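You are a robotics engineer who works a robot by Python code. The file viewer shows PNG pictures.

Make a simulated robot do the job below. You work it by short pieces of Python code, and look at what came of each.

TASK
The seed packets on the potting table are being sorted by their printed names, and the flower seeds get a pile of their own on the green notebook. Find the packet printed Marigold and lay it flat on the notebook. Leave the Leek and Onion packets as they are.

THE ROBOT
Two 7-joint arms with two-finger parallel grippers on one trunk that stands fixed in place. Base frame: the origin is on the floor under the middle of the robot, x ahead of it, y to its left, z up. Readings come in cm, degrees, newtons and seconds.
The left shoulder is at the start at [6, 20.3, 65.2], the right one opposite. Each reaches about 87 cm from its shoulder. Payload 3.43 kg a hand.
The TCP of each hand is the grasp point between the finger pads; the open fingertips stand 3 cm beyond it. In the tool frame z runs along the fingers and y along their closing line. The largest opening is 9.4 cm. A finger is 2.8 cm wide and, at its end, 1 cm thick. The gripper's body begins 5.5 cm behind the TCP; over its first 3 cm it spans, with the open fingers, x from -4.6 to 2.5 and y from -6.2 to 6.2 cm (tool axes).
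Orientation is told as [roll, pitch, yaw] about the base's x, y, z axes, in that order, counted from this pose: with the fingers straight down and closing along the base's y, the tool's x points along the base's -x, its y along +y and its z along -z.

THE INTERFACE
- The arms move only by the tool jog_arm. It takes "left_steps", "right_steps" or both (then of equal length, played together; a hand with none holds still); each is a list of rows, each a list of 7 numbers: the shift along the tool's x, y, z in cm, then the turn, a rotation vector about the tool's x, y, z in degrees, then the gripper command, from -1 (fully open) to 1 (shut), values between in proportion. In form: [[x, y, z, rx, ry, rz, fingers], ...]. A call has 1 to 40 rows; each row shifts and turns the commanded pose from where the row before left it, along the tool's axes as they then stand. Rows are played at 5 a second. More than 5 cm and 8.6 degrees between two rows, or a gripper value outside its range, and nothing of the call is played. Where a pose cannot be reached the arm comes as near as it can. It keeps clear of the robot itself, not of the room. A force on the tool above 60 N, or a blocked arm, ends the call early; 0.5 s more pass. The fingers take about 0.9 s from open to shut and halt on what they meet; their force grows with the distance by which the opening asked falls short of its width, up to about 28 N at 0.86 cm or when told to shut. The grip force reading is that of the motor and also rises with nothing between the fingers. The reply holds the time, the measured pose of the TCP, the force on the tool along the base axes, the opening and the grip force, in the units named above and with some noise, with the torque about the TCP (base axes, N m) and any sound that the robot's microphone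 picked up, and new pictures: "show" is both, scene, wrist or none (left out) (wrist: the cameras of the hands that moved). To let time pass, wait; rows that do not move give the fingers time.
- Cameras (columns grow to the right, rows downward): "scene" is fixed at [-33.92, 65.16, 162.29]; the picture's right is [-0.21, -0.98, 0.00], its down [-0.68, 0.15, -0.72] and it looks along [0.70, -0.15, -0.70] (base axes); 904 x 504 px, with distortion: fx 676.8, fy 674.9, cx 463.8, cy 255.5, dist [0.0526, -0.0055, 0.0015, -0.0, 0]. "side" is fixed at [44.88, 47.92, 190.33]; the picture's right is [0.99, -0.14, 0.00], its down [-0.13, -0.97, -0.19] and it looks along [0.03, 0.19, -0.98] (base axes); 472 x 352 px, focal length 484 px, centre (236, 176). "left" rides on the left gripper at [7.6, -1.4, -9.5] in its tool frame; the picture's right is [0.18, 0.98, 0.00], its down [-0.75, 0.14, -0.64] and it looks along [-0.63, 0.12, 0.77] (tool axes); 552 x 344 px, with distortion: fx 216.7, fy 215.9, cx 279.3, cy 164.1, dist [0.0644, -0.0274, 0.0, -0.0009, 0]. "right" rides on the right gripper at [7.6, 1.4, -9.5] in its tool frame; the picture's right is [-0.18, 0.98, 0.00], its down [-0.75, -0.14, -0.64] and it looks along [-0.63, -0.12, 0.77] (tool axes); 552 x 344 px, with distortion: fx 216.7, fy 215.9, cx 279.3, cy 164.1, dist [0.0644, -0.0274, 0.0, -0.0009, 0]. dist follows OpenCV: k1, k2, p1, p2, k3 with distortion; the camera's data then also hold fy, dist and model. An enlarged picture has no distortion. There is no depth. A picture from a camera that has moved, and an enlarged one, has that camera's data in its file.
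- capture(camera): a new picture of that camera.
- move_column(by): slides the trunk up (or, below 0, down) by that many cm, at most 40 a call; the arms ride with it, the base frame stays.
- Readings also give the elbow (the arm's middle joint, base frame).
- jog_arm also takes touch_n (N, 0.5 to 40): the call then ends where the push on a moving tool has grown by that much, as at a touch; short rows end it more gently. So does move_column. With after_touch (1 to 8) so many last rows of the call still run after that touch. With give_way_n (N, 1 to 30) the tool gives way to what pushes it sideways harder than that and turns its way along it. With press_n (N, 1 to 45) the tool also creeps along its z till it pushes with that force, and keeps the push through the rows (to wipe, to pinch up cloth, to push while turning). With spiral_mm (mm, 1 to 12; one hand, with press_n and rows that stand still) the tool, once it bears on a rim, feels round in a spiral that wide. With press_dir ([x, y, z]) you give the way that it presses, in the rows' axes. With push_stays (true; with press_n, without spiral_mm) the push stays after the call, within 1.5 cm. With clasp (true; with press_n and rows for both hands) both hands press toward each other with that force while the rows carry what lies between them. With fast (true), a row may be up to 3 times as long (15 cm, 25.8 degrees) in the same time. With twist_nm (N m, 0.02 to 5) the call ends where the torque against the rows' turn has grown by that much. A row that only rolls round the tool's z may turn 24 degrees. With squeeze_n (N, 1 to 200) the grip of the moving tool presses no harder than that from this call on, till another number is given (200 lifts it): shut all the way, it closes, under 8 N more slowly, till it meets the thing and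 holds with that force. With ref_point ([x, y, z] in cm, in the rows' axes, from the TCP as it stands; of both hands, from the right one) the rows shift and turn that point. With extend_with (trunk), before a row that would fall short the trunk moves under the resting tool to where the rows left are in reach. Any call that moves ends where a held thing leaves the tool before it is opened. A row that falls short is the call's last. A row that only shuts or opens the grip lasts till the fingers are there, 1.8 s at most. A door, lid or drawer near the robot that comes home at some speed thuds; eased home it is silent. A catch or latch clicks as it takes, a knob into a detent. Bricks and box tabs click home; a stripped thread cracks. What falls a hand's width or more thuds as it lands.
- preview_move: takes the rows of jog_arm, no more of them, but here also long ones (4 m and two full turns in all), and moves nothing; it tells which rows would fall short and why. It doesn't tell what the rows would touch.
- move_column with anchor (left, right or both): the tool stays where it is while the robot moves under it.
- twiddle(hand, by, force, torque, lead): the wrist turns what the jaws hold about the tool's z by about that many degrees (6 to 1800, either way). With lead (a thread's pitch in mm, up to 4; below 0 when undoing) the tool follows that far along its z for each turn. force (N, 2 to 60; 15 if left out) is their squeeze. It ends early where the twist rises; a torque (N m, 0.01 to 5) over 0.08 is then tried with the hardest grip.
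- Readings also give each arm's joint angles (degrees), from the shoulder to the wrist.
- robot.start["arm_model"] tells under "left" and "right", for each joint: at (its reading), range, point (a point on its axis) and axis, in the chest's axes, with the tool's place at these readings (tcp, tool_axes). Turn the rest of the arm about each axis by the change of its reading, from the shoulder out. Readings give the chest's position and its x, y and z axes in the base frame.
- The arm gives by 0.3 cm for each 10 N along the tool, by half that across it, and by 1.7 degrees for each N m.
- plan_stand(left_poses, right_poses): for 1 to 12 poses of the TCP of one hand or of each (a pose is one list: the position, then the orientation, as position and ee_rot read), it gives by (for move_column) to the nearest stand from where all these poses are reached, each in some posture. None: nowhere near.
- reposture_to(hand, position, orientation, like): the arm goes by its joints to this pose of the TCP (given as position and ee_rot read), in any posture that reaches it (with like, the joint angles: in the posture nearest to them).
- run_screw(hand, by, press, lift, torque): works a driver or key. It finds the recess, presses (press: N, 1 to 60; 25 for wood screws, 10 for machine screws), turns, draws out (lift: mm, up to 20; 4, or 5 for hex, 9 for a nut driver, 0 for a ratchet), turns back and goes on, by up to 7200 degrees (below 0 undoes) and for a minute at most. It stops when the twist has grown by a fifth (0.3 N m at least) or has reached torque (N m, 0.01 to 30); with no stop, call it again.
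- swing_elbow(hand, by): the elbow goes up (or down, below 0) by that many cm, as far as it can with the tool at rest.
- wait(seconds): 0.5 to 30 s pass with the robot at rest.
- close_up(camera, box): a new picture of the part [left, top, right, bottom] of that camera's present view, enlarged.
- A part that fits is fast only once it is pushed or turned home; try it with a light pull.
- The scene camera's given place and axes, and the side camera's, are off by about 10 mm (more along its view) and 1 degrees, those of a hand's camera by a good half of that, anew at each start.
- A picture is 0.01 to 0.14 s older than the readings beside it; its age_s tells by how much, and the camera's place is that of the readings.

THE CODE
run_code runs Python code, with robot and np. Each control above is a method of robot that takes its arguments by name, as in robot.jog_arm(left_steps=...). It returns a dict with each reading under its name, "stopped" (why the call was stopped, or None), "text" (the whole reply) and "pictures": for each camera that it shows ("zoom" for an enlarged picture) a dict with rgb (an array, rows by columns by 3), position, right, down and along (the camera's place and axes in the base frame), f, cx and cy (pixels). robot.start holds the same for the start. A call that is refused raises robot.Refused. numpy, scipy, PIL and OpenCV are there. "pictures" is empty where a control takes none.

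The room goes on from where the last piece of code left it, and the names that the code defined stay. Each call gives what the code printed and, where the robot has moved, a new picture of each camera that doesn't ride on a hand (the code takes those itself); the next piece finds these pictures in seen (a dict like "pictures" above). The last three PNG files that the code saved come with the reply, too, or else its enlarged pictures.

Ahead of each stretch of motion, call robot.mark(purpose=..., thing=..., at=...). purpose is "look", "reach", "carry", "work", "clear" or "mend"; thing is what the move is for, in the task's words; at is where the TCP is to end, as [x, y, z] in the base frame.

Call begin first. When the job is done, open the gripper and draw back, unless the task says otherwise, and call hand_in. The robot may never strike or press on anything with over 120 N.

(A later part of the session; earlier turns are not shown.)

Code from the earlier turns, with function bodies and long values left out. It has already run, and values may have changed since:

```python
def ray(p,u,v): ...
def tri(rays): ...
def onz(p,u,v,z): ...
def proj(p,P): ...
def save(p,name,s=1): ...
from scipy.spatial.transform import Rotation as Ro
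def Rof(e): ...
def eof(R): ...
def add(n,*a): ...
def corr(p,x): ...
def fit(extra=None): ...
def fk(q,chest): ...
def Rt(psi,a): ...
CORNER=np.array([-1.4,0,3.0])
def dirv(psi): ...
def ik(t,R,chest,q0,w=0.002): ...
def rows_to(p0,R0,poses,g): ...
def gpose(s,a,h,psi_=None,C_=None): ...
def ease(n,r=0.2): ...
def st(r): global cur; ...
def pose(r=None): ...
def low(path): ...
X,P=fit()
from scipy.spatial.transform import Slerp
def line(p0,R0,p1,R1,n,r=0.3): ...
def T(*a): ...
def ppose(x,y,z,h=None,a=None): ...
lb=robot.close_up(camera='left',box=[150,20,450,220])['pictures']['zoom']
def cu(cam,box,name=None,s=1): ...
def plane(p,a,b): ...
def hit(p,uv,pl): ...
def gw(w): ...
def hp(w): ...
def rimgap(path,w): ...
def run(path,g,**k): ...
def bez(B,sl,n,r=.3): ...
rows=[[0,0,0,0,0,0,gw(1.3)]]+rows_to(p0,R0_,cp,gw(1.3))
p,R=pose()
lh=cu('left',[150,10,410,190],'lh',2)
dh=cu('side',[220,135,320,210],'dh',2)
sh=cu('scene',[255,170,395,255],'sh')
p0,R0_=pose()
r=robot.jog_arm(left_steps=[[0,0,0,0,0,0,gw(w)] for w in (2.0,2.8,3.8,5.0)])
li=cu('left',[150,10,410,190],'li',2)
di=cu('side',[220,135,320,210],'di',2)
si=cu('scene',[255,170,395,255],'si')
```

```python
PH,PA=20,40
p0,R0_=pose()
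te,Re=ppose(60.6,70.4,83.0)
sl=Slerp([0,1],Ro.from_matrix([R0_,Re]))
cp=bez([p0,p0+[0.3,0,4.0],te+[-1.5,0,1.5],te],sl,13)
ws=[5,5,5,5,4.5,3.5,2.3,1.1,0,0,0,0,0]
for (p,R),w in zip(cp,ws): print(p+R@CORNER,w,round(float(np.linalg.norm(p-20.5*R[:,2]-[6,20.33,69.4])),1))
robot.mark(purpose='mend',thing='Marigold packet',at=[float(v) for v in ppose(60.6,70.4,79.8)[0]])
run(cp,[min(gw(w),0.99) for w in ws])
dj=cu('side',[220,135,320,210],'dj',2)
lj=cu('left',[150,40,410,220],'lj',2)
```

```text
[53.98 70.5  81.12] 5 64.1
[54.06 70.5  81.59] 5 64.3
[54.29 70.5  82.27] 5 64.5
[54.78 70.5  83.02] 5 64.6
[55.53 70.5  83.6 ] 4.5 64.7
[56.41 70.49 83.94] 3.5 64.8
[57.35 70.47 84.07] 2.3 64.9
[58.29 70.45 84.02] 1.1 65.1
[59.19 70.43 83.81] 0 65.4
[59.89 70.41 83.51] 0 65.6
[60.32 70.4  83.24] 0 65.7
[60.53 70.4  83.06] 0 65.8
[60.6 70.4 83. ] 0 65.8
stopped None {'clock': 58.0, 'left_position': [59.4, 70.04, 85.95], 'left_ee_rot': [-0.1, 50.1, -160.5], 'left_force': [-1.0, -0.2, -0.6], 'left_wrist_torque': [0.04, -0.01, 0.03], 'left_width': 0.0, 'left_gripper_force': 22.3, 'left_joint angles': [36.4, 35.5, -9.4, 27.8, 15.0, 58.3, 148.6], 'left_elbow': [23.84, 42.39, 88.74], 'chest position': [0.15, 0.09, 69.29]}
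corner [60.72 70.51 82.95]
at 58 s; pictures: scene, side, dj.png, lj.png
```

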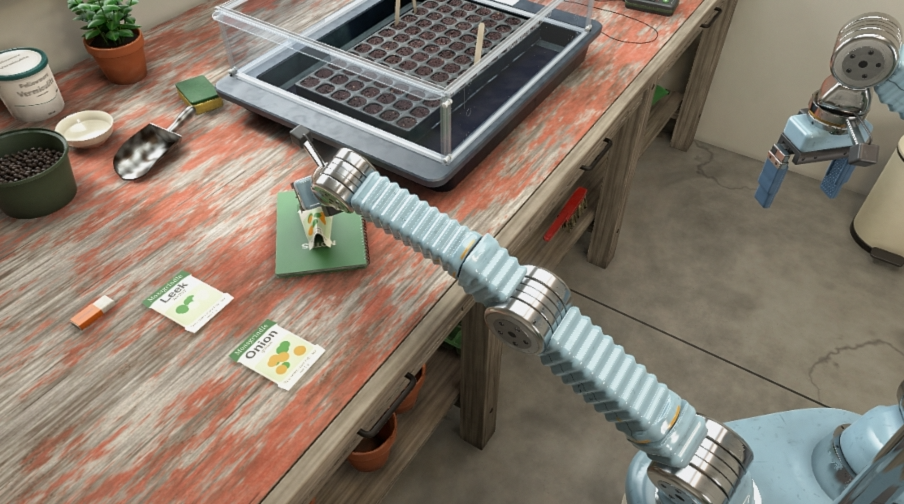

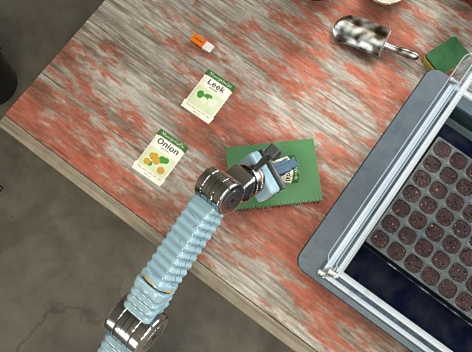

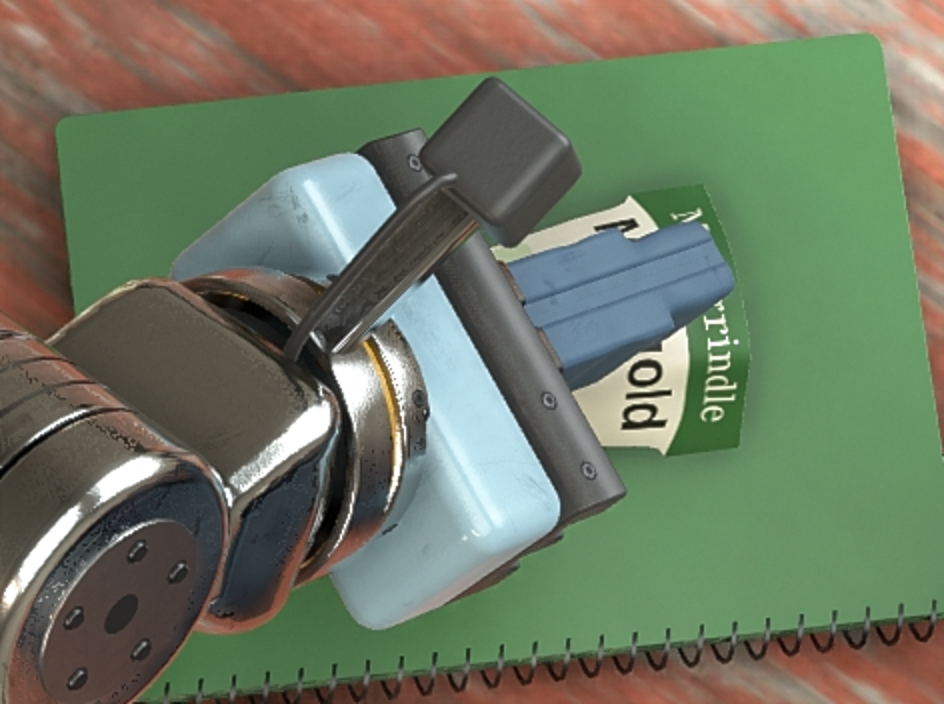

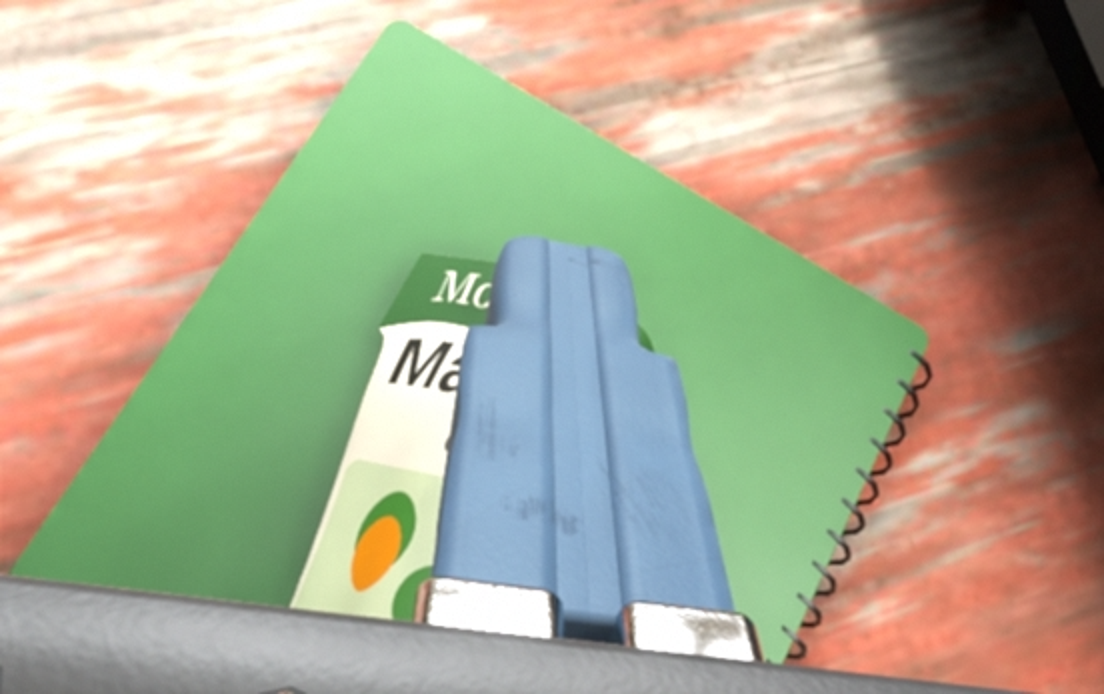

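```python
def down_to(zc,step=.25,touch=2.5,g=0.99,dxy=(0,0)):
    p0,R0_=pose();c=p0+R0_@CORNER;n=max(1,int(np.ceil((c[2]-zc)/step)))
    return run([(p0+np.array([dxy[0],dxy[1],zc-c[2]])*(i+1)/n,R0_) for i in range(n)],g,touch_n=touch)
down_to(80.7)
dk=cu('side',[220,135,320,210],'dk',2)
lk=cu('left',[150,40,410,220],'lk',2)
sk=cu('scene',[255,185,395,270],'sk')
```

```text
stopped None {'clock': 60.2, 'left_position': [59.3, 69.88, 83.85], 'left_ee_rot': [0.1, 50.1, -159.9], 'left_force': [0.3, -0.6, 0.0], 'left_wrist_torque': [-0.03, 0.02, -0.02], 'left_width': 0.0, 'left_gripper_force': 22.3, 'left_joint angles': [35.9, 32.2, -9.2, 38.1, 15.2, 51.4, 147.0], 'left_elbow': [23.01, 41.61, 90.45], 'chest position': [0.15, 0.08, 69.29]}
corner [60.62 70.36 80.85]
at 60 s; pictures: scene, side, dk.png, lk.png, sk.png
```

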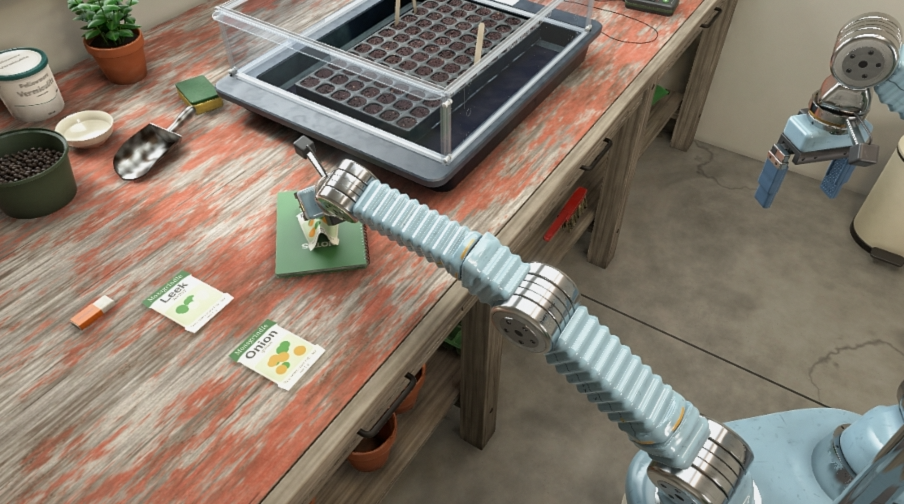

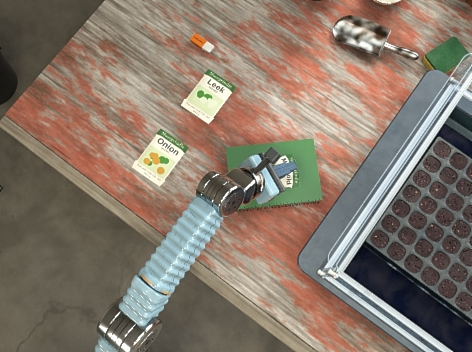

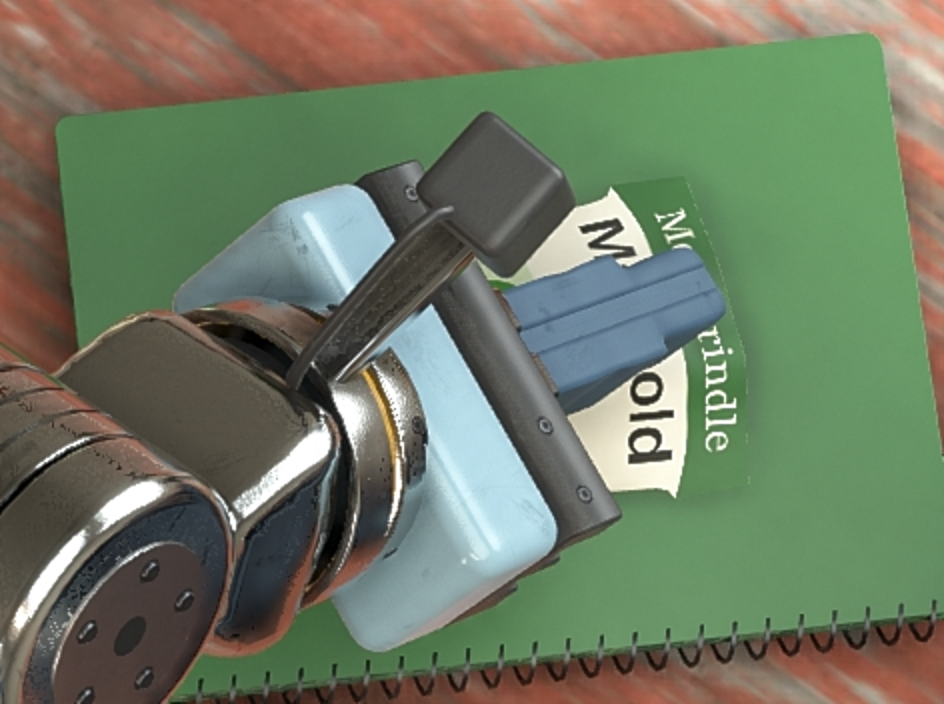

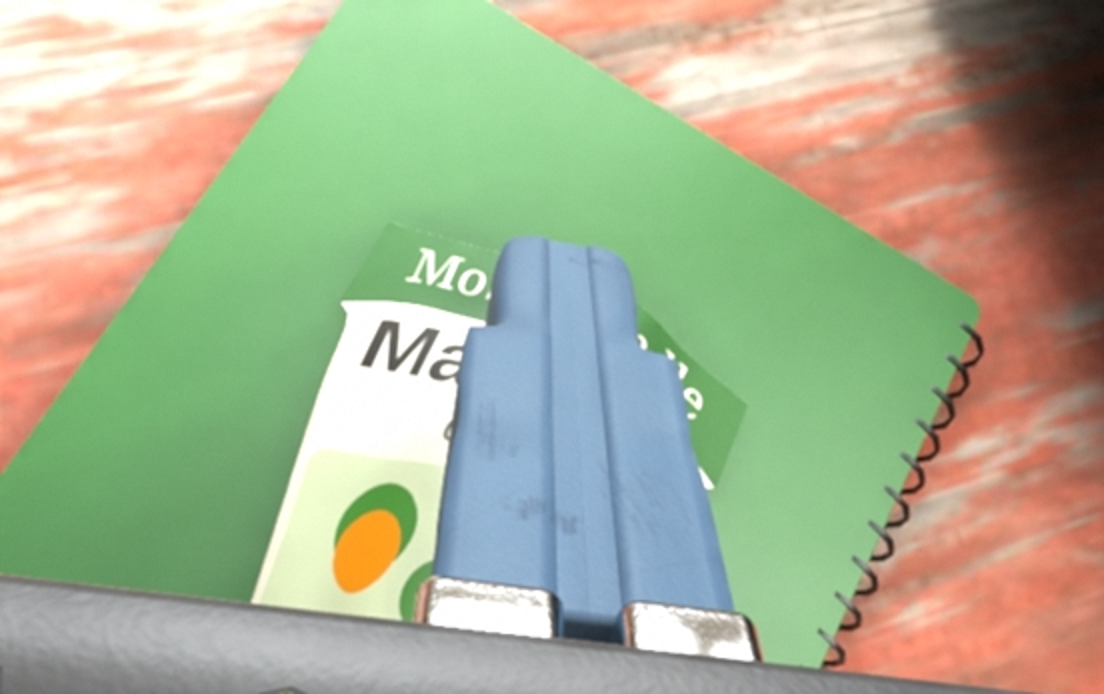

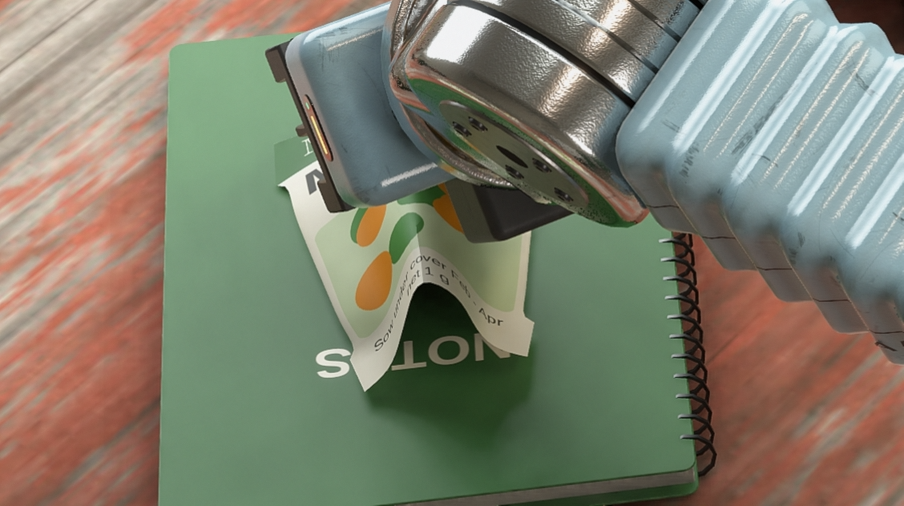

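```python
down_to(79.5,step=.15,touch=2.0)
dk=cu('side',[220,135,320,210],'dk',2)
lk=cu('left',[150,40,410,220],'lk',2)
sk=cu('scene',[255,185,395,270],'sk')
```

```text
stopped None {'clock': 62.5, 'left_position': [59.34, 69.89, 82.46], 'left_ee_rot': [0.1, 50.1, -159.9], 'left_force': [0.0, 0.6, 0.9], 'left_wrist_torque': [-0.04, 0.01, 0.02], 'left_width': 0.0, 'left_gripper_force': 21.9, 'left_joint angles': [36.1, 31.3, -8.9, 42.1, 15.7, 48.4, 145.8], 'left_elbow': [22.76, 41.69, 90.87], 'chest position': [0.14, 0.08, 69.3]}
corner [60.66 70.37 79.46]
at 63 s; pictures: scene, side, dk.png, lk.png, sk.png
```

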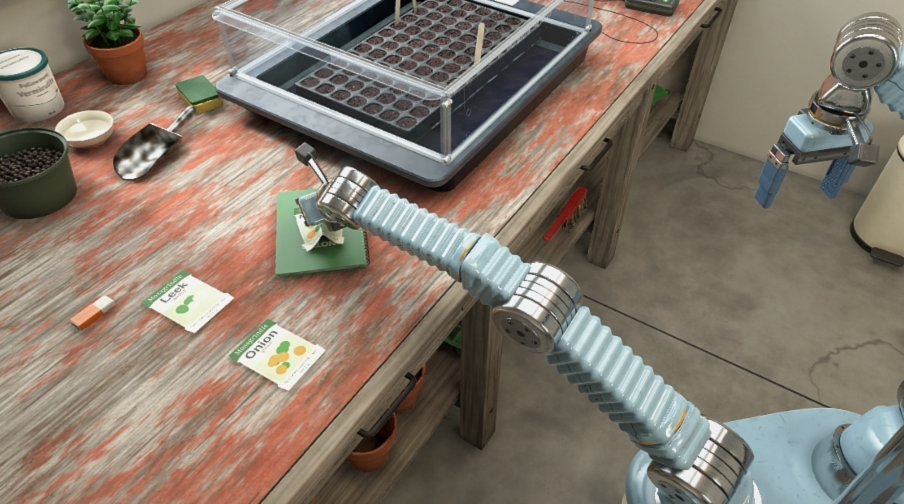

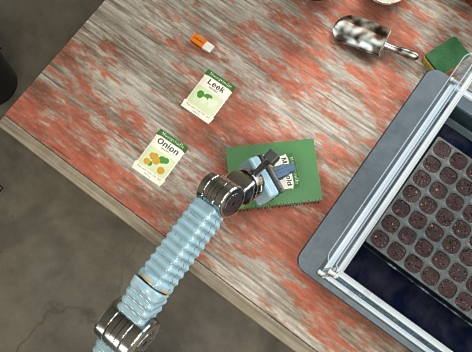

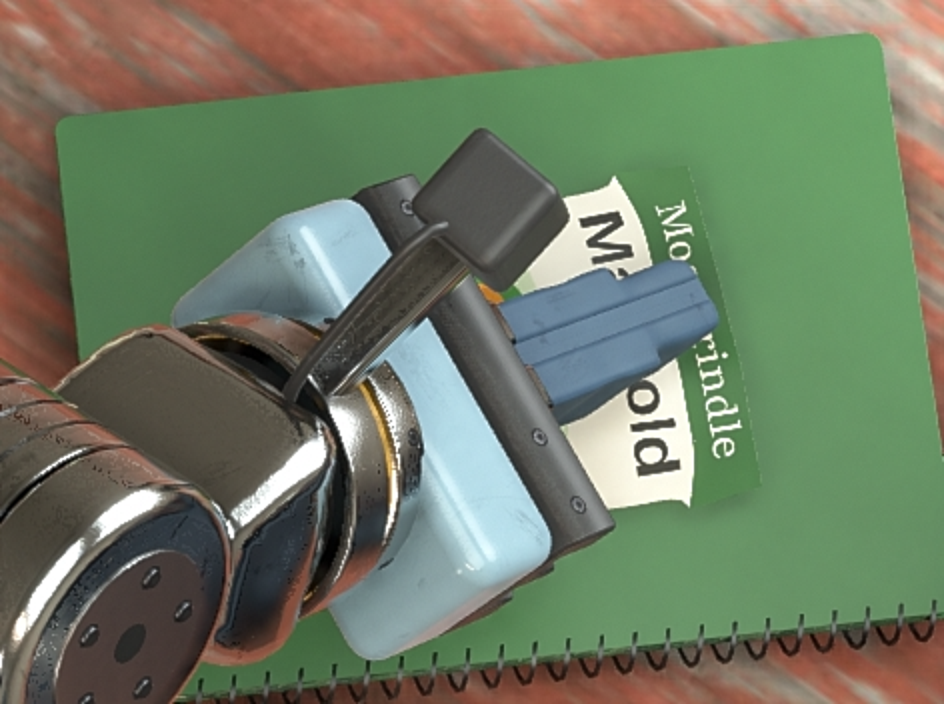

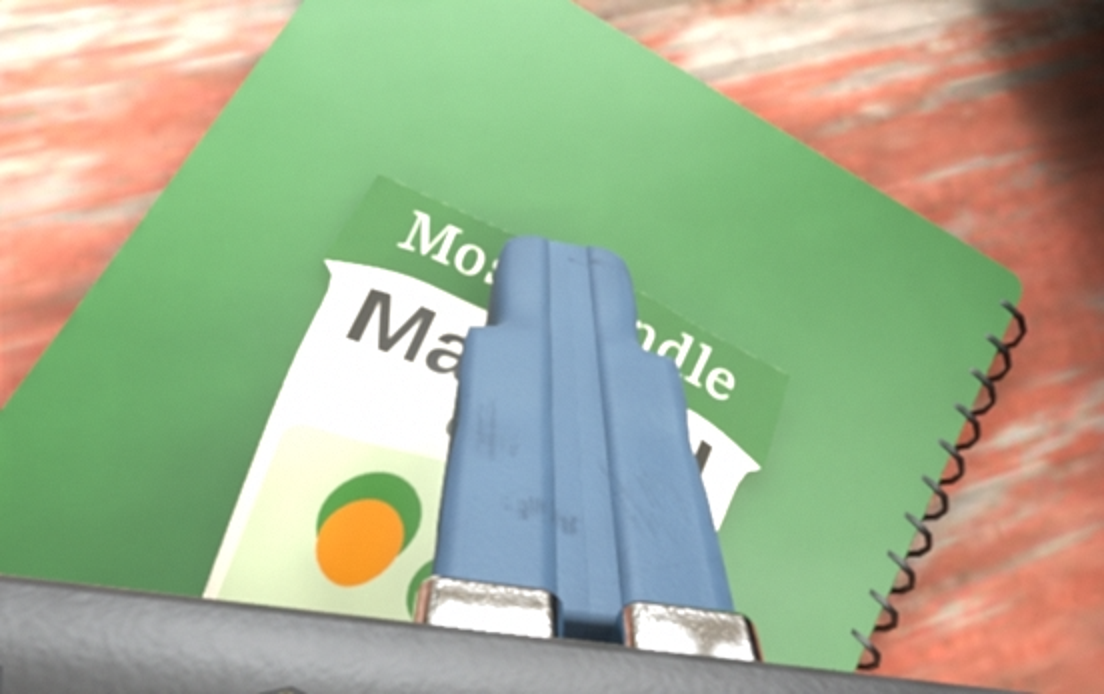

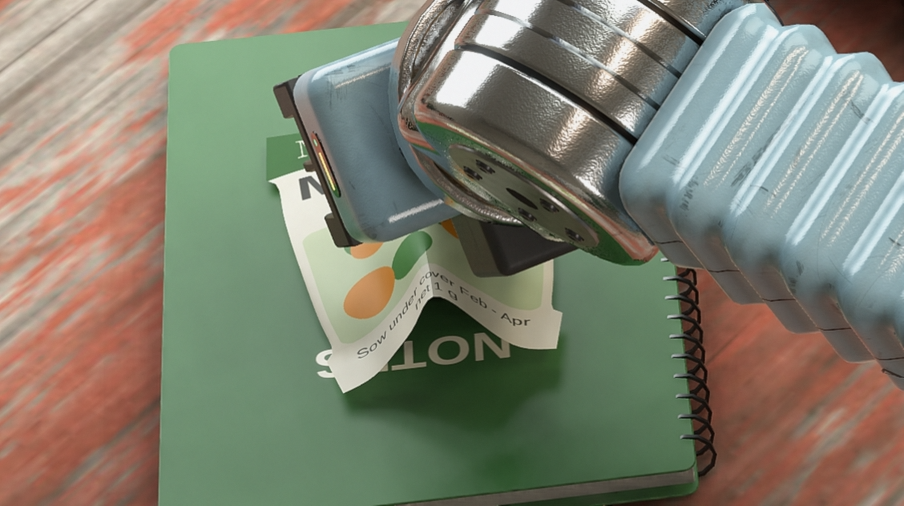

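```python
p0,R0_=pose()
te,Re=ppose(55.5,70.1,83.2,30,45)
sl=Slerp([0,1],Ro.from_matrix([R0_,Re]))
cp=bez([p0,p0+[0,0,4.0],te+[3,0,0.6],te],sl,11)
robot.mark(purpose='mend',thing='Marigold packet',at=[float(v) for v in ppose(55,70.1,79.5,30,45)[0]])
run(cp,0.99)
dm=cu('side',[220,135,320,210],'dm',2)
lm=cu('left',[150,40,410,220],'lm',2)
sm=cu('scene',[255,185,395,270],'sm')
```

```text
stopped None {'clock': 65.4, 'left_position': [54.57, 69.65, 86.39], 'left_ee_rot': [-0.4, 45.0, -150.2], 'left_force': [0.5, 0.4, -0.5], 'left_wrist_torque': [0.01, -0.01, -0.04], 'left_width': 0.0, 'left_gripper_force': 22.0, 'left_joint angles': [29.3, 24.5, -17.7, 46.1, 7.3, 52.9, 159.6], 'left_elbow': [20.75, 39.4, 93.98], 'chest position': [0.14, 0.08, 69.29]}
corner [55.54 70.23 83.28]
at 65 s; pictures: scene, side, dm.png, lm.png, sm.png
```

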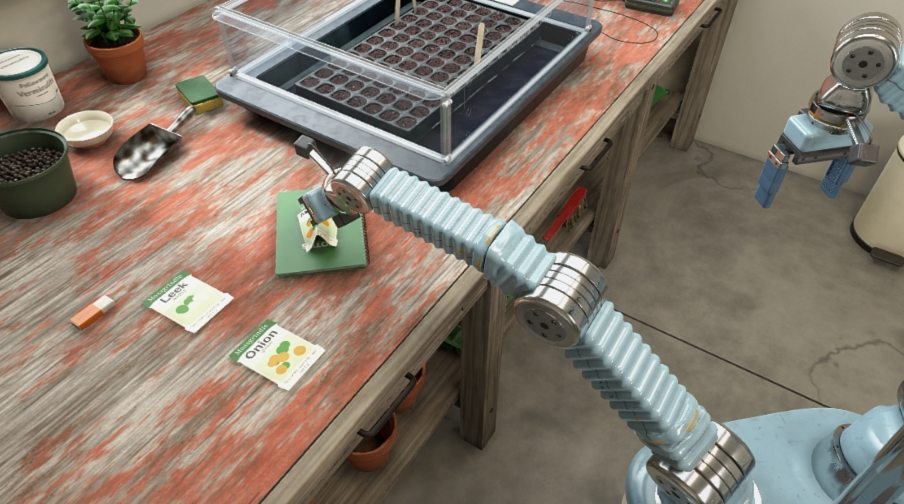

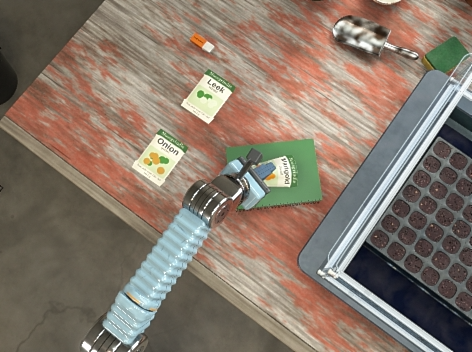

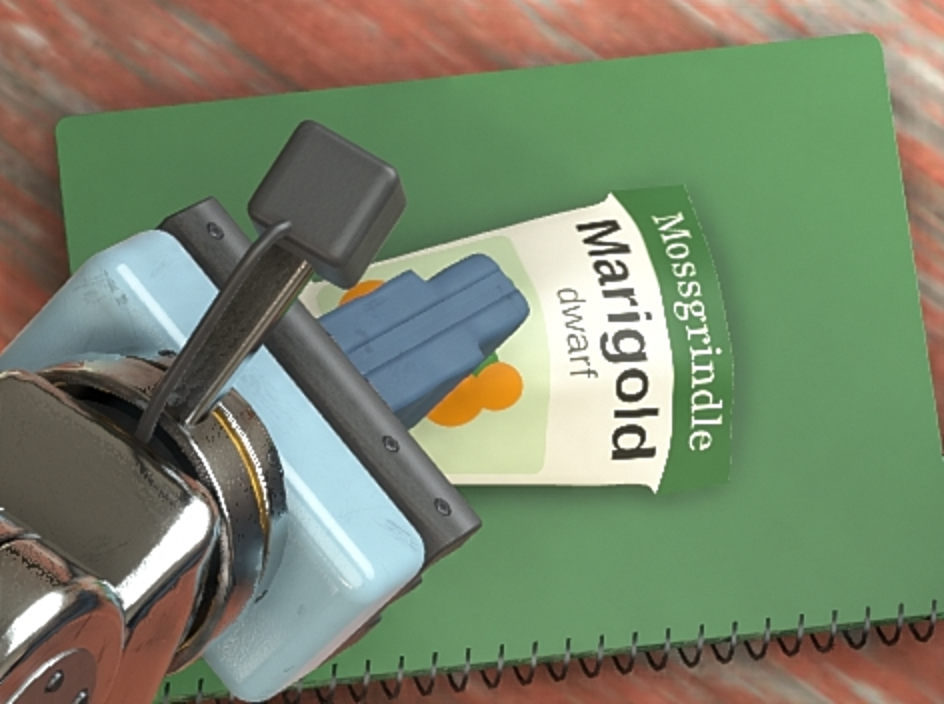

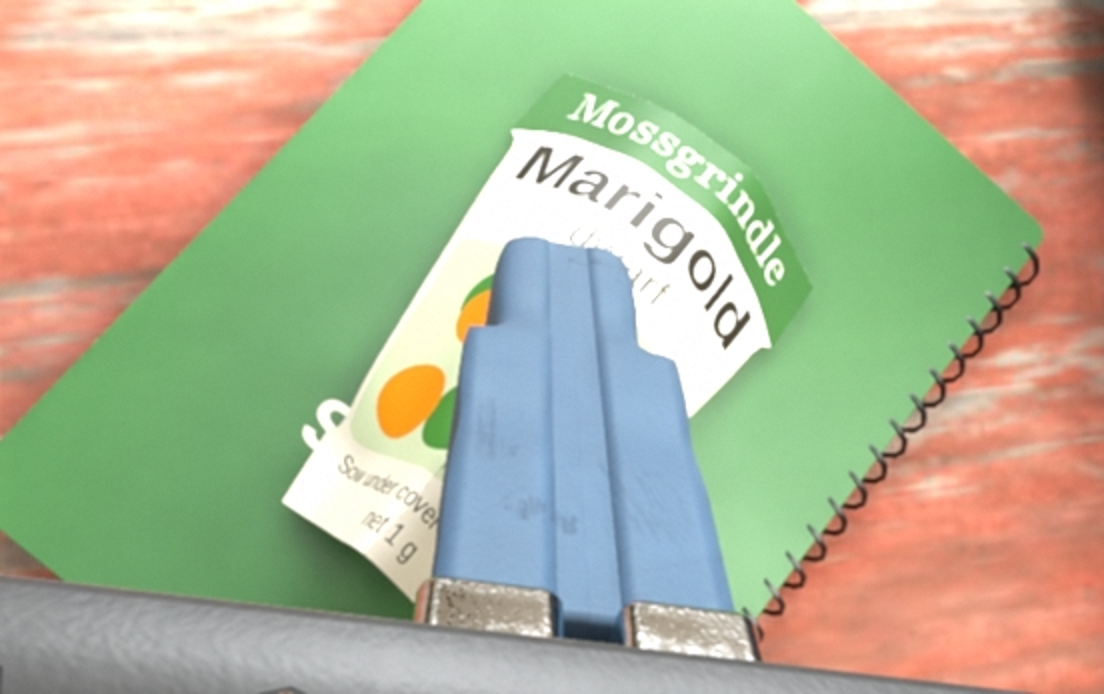

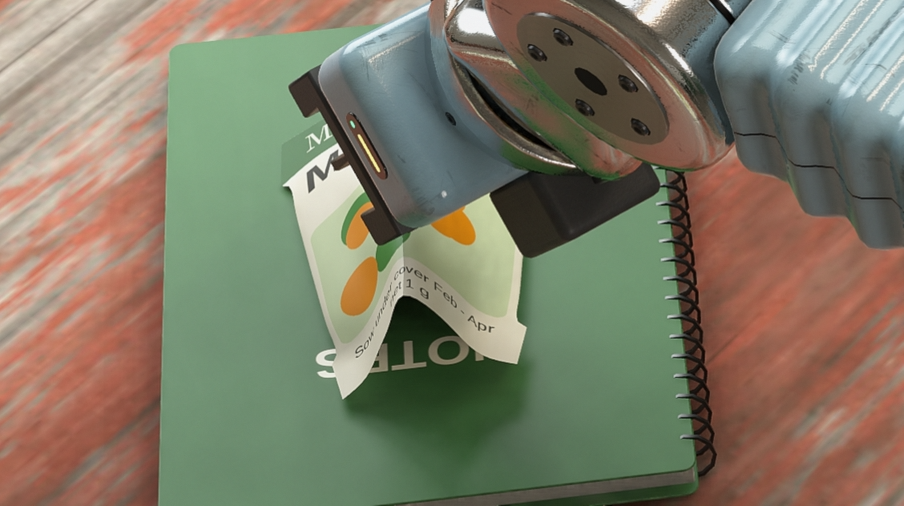

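```python
print('BL',T((sm,343,400),(lm,281/2,501/2)),'TL',T((dm,683/2,184/2),(lm,568/2,73/2)),'TR',T((dm,729/2,483/2),(lm,812/2,287/2)))
for z in (81.5,82,82.5): print(onz(corr(sm,X),404,296,z),onz(corr(sm,X),402,245,z))
robot.mark(purpose='mend',thing='Marigold packet',at=[float(v) for v in ppose(53.7,70.6,79.4,30,45)[0]])
p0,R0_=pose()
pts=[(54.8,70.4,83.1),(54.1,70.6,82.8),(53.7,70.65,82.4)]+[(53.7,70.65,z) for z in (82.1,81.8,81.5,81.2,80.9,80.6,80.3,80.05,79.85,79.7,79.55,79.4,79.3,79.2)]
run([ppose(*c,30,45) for c in pts],0.99,touch_n=2.5)
dn_=cu('side',[220,135,320,210],'dn',2)
ln=cu('left',[150,10,410,190],'ln',2)
sn=cu('scene',[255,185,395,270],'sn')
```

```text
BL (array([51.3 , 73.04, 79.41]), array([0.06, 0.06])) TL (array([62.72, 74.11, 79.75]), array([0., 0.])) TR (array([62.67, 66.58, 79.26]), array([0.06, 0.06]))
[53.01 70.85 81.5 ] [55.17 70.77 81.5 ]
[52.47 70.81 82.  ] [54.61 70.73 82.  ]
[51.93 70.78 82.5 ] [54.06 70.7  82.5 ]
stopped stopped in row 16 (left hand): the force on the tool changed by as much as was asked; the commanded pose now lies on the row's line, as far along as the tool got {'clock': 69.4, 'left_position': [52.76, 70.04, 82.56], 'left_ee_rot': [0.1, 45.0, -150.2], 'left_force': [0.7, -0.5, 1.7], 'left_wrist_torque': [0.01, -0.04, 0.05], 'left_width': 0.0, 'left_gripper_force': 22.0, 'left_joint angles': [33.6, 20.1, -13.0, 58.8, 7.0, 44.3, 156.4], 'left_elbow': [18.17, 39.4, 95.39], 'chest position': [0.09, -0.01, 69.41]}
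corner [53.74 70.6  79.45]
at 69 s; pictures: scene, side, dn.png, ln.png, sn.png
```

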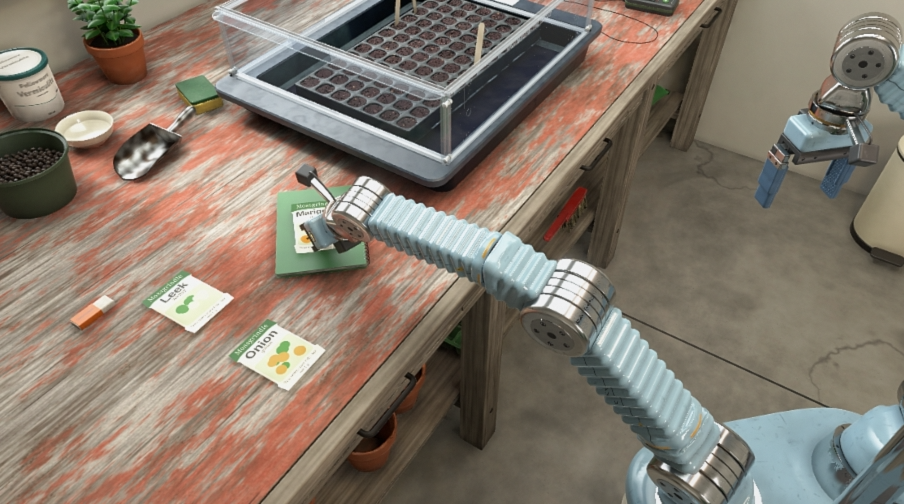

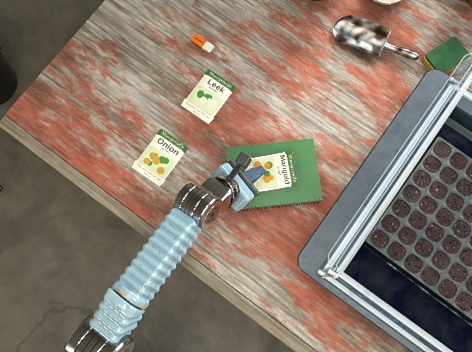

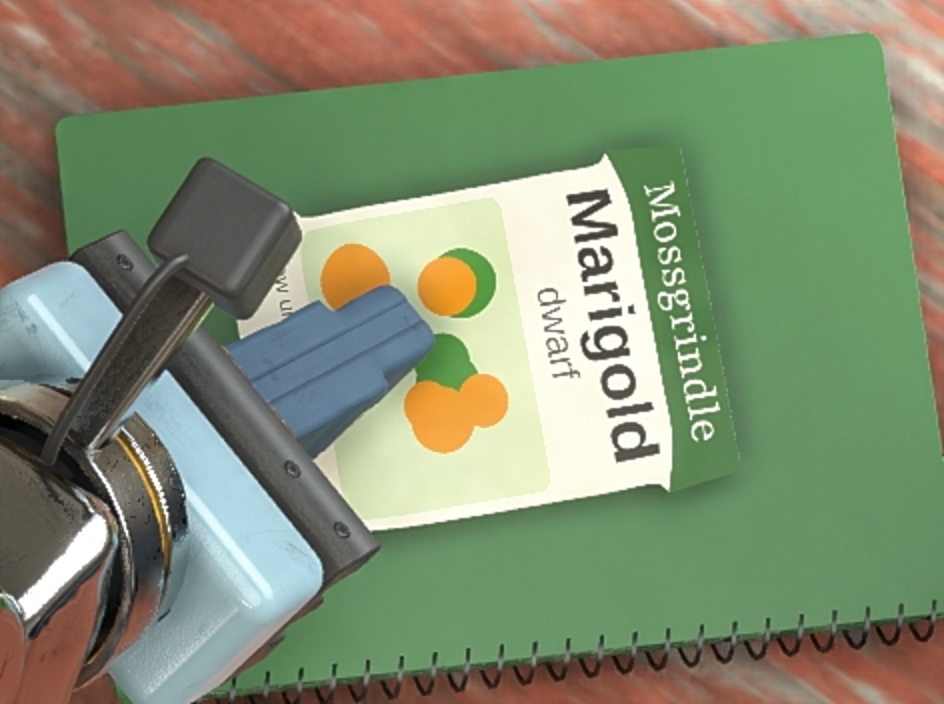

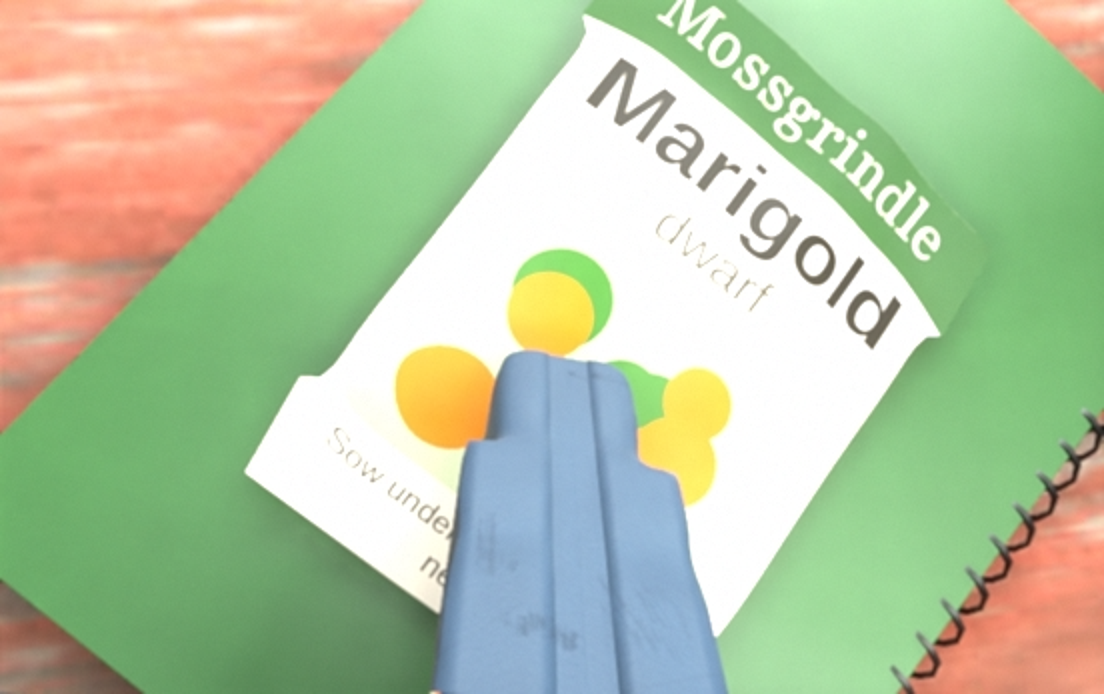

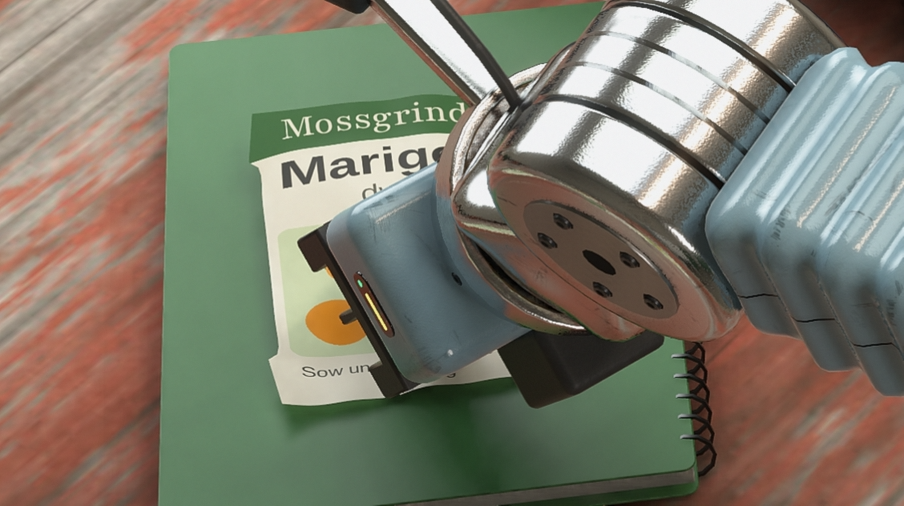

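```python
r=robot.wait(seconds=2);st(r)
p0,R0_=pose()
run([(p0+np.array(o),R0_) for o in ([0,0,.2],[0,0,.6],[0,0,1.2],[-.1,-.1,2.0],[-.6,-.5,2.9],[-1.5,-1.2,3.5],[-2.2,-1.8,3.8])],0.99)
do=cu('side',[220,135,320,210],'do',2)
lo=cu('left',[170,30,390,170],'lo',2)
so=cu('scene',[255,185,395,270],'so')
```

```text
stopped None {'clock': 71.4, 'left_position': [52.76, 70.04, 82.56], 'left_ee_rot': [0.1, 45.0, -150.2], 'left_force': [0.9, -0.8, 1.2], 'left_mean force': [0.42, -0.11, 1.53], 'left_wrist_torque': [-0.03, -0.03, -0.01], 'left_width': 0.0, 'left_gripper_force': 22.1, 'left_joint angles': [33.6, 20.2, -13.0, 58.8, 7.0, 44.4, 156.4], 'left_elbow': [18.17, 39.4, 95.39], 'chest position': [0.09, -0.01, 69.41]}
stopped None {'clock': 73.3, 'left_position': [50.51, 68.33, 86.38], 'left_ee_rot': [0.1, 45.0, -150.2], 'left_force': [1.0, 0.5, 0.2], 'left_wrist_torque': [0.0, 0.0, 0.0], 'left_width': 0.0, 'left_gripper_force': 21.7, 'left_joint angles': [30.7, 14.8, -14.2, 61.0, 4.5, 47.5, 158.4], 'left_elbow': [16.16, 37.91, 97.26], 'chest position': [0.09, -0.01, 69.41]}
corner [51.49 68.89 83.27]
at 73 s; pictures: scene, side, do.png, lo.png, so.png
```

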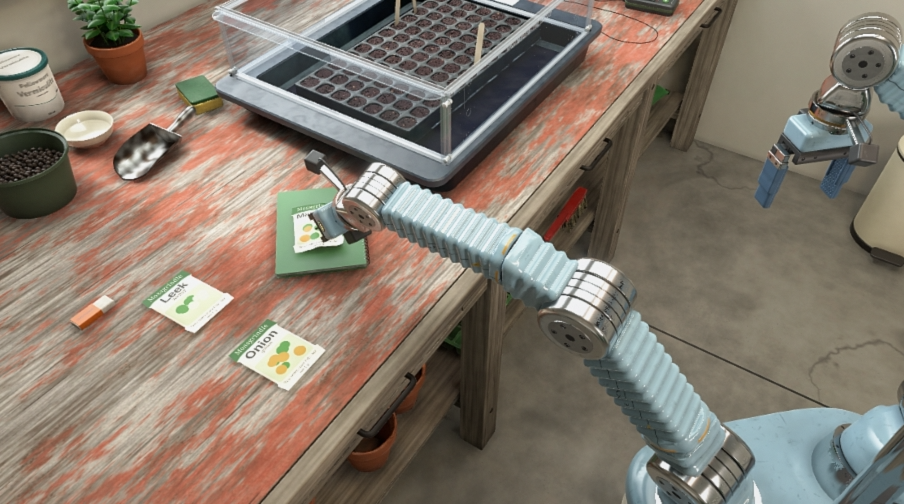

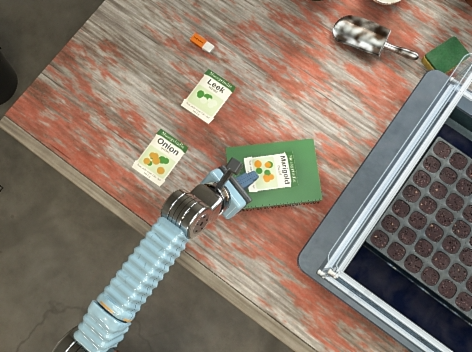

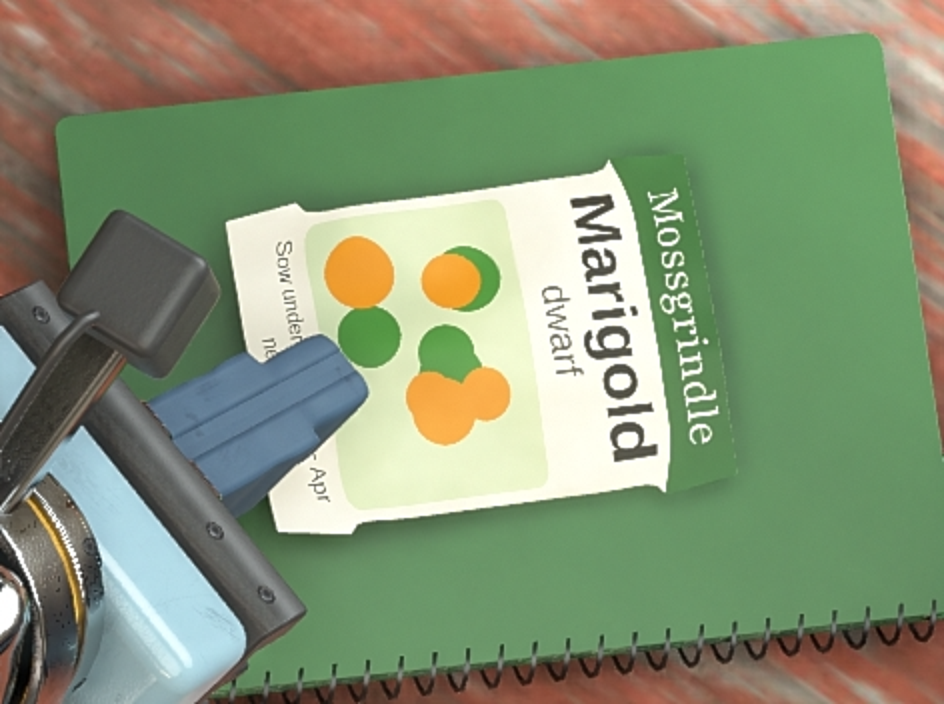

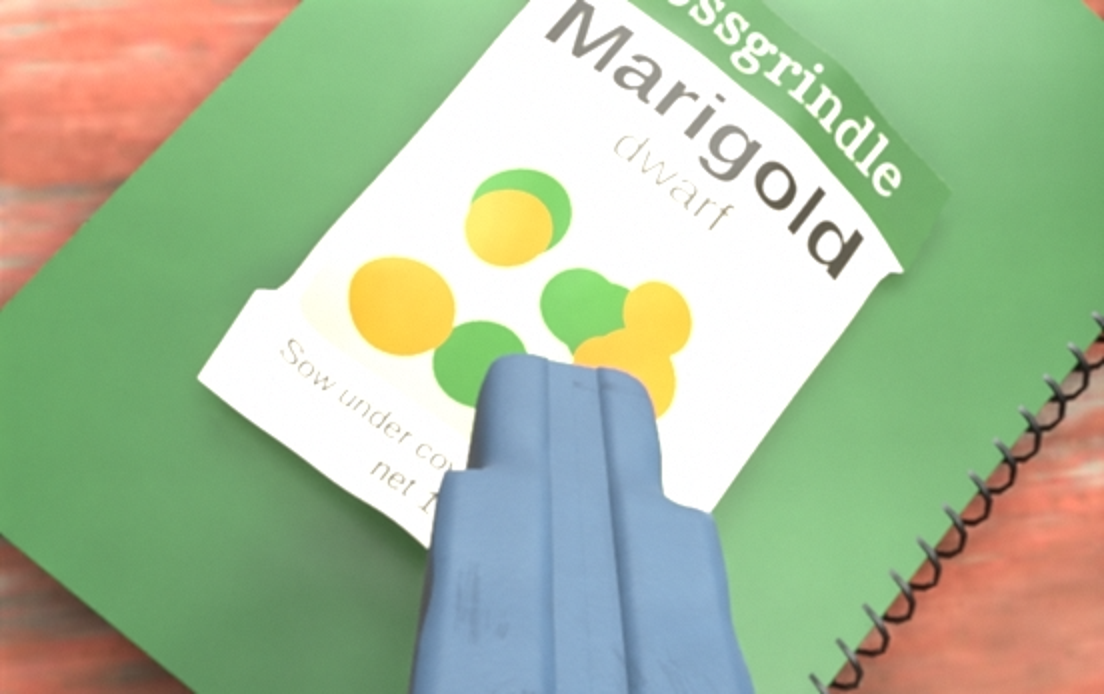

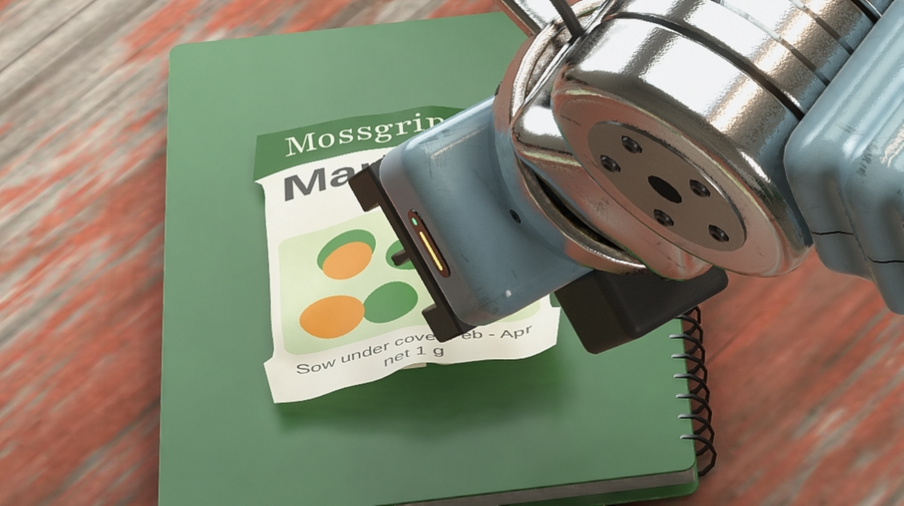

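```python
print('BL',T((do,225/2,221/2),(lo,197/2,378/2),(so,274,403)))
print('BLin',T((do,297/2,203/2),(lo,256/2,290/2),(so,264,364)))
print('BR',T((do,277/2,532/2),(so,556,344)))
print('BRin',T((do,352/2,534/2),(so,560,307)))
print('TL',T((do,685/2,155/2),(so,257,135)),'TLin',T((do,611/2,159/2),(so,254,181)))
print('TR',T((do,736/2,476/2),(lo,949/2,189/2)),'TRin',T((do,667/2,492/2),(lo,904/2,272/2)))
print('orange',T((do,359/2,272/2),(lo,401.5/2,306/2),(so,332,317)))
print('green',T((do,369/2,336/2),(so,390,302)))
print('orange2',T((do,451/2,281/2),(lo,508/2,228/2),(so,347,260)))
print('g of Moss',T((do,683/2,305/2),(lo,757/2,65/2),(so,385,132)))
print('n of net',T((do,270/2,344/2),(lo,383/2,471/2),(so,390,360)))
sp=cu('scene',[285,225,355,265],'sp')
rp=robot.capture(camera='right')['pictures']['right'];save(rp,'rp.png',2)
```

```text
BL (array([51.22, 74.87, 79.73]), array([0.04, 0.04, 0.01]))
BLin (array([53.07, 75.11, 79.53]), array([0.05, 0.06, 0.01]))
BR (array([51.3 , 66.8 , 80.42]), array([0.01, 0.01]))
BRin (array([53.13, 66.54, 80.11]), array([0.02, 0.02]))
TL (array([62.91, 74.87, 79.74]), array([0.02, 0.02])) TLin (array([61.09, 75.08, 79.51]), array([0.01, 0.01]))
TR (array([62.83, 66.7 , 79.33]), array([0.02, 0.02])) TRin (array([61.05, 66.5 , 79.23]), array([0.05, 0.05]))
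orange (array([54.32, 73.06, 79.82]), array([0.03, 0.05, 0.02]))
green (array([54.32, 71.36, 80.12]), array([0.01, 0.01]))
orange2 (array([56.55, 72.48, 79.92]), array([0.03, 0.05, 0.03]))
g of Moss (array([62.15, 71.02, 79.72]), array([0.06, 0.17, 0.11]))
n of net (array([51.82, 71.5 , 80.19]), array([0.04, 0.05, 0.01]))
at 73 s; pictures: sp.png, rp.png
```

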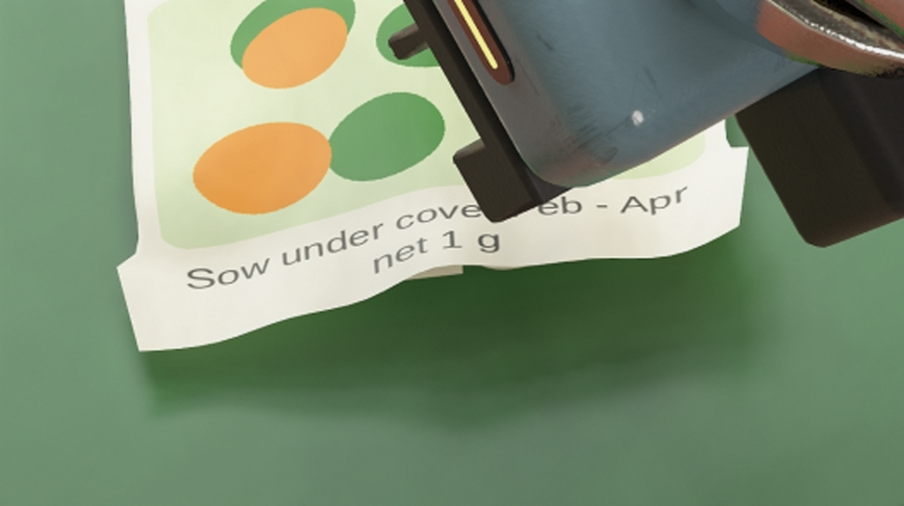

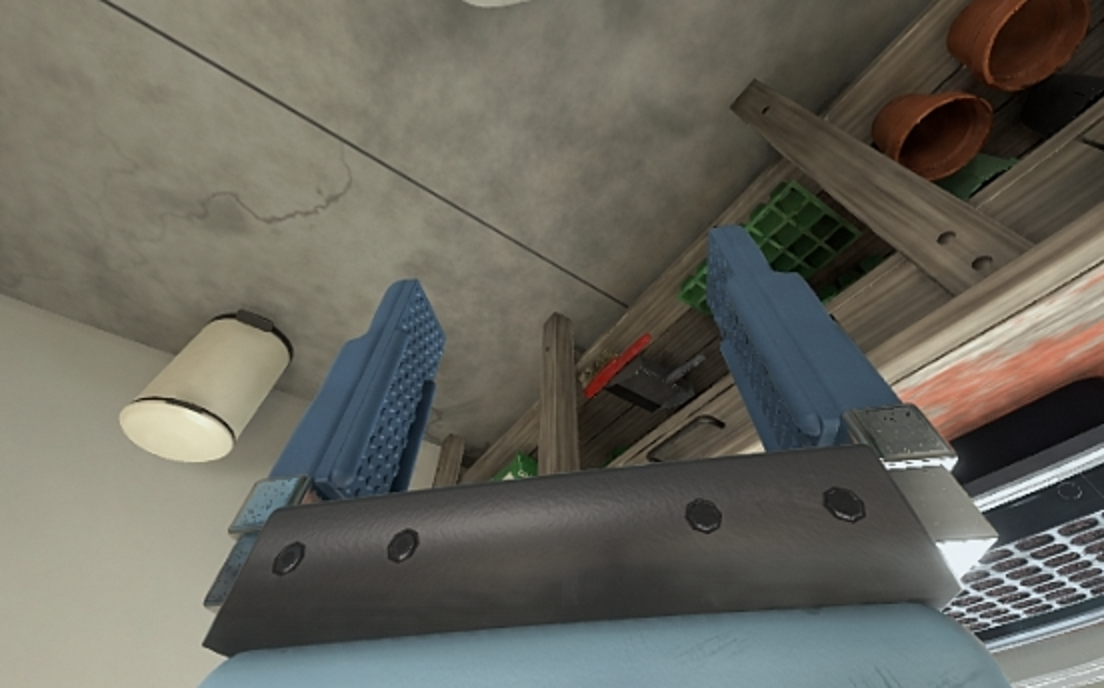

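```python
lq=cu('left',[260,0,380,100],'lq',2)
dq=cu('side',[268,145,310,192],'dq',2)
sq=cu('scene',[285,193,345,230],'sq')
```

```text
at 73 s; pictures: lq.png, dq.png, sq.png
```

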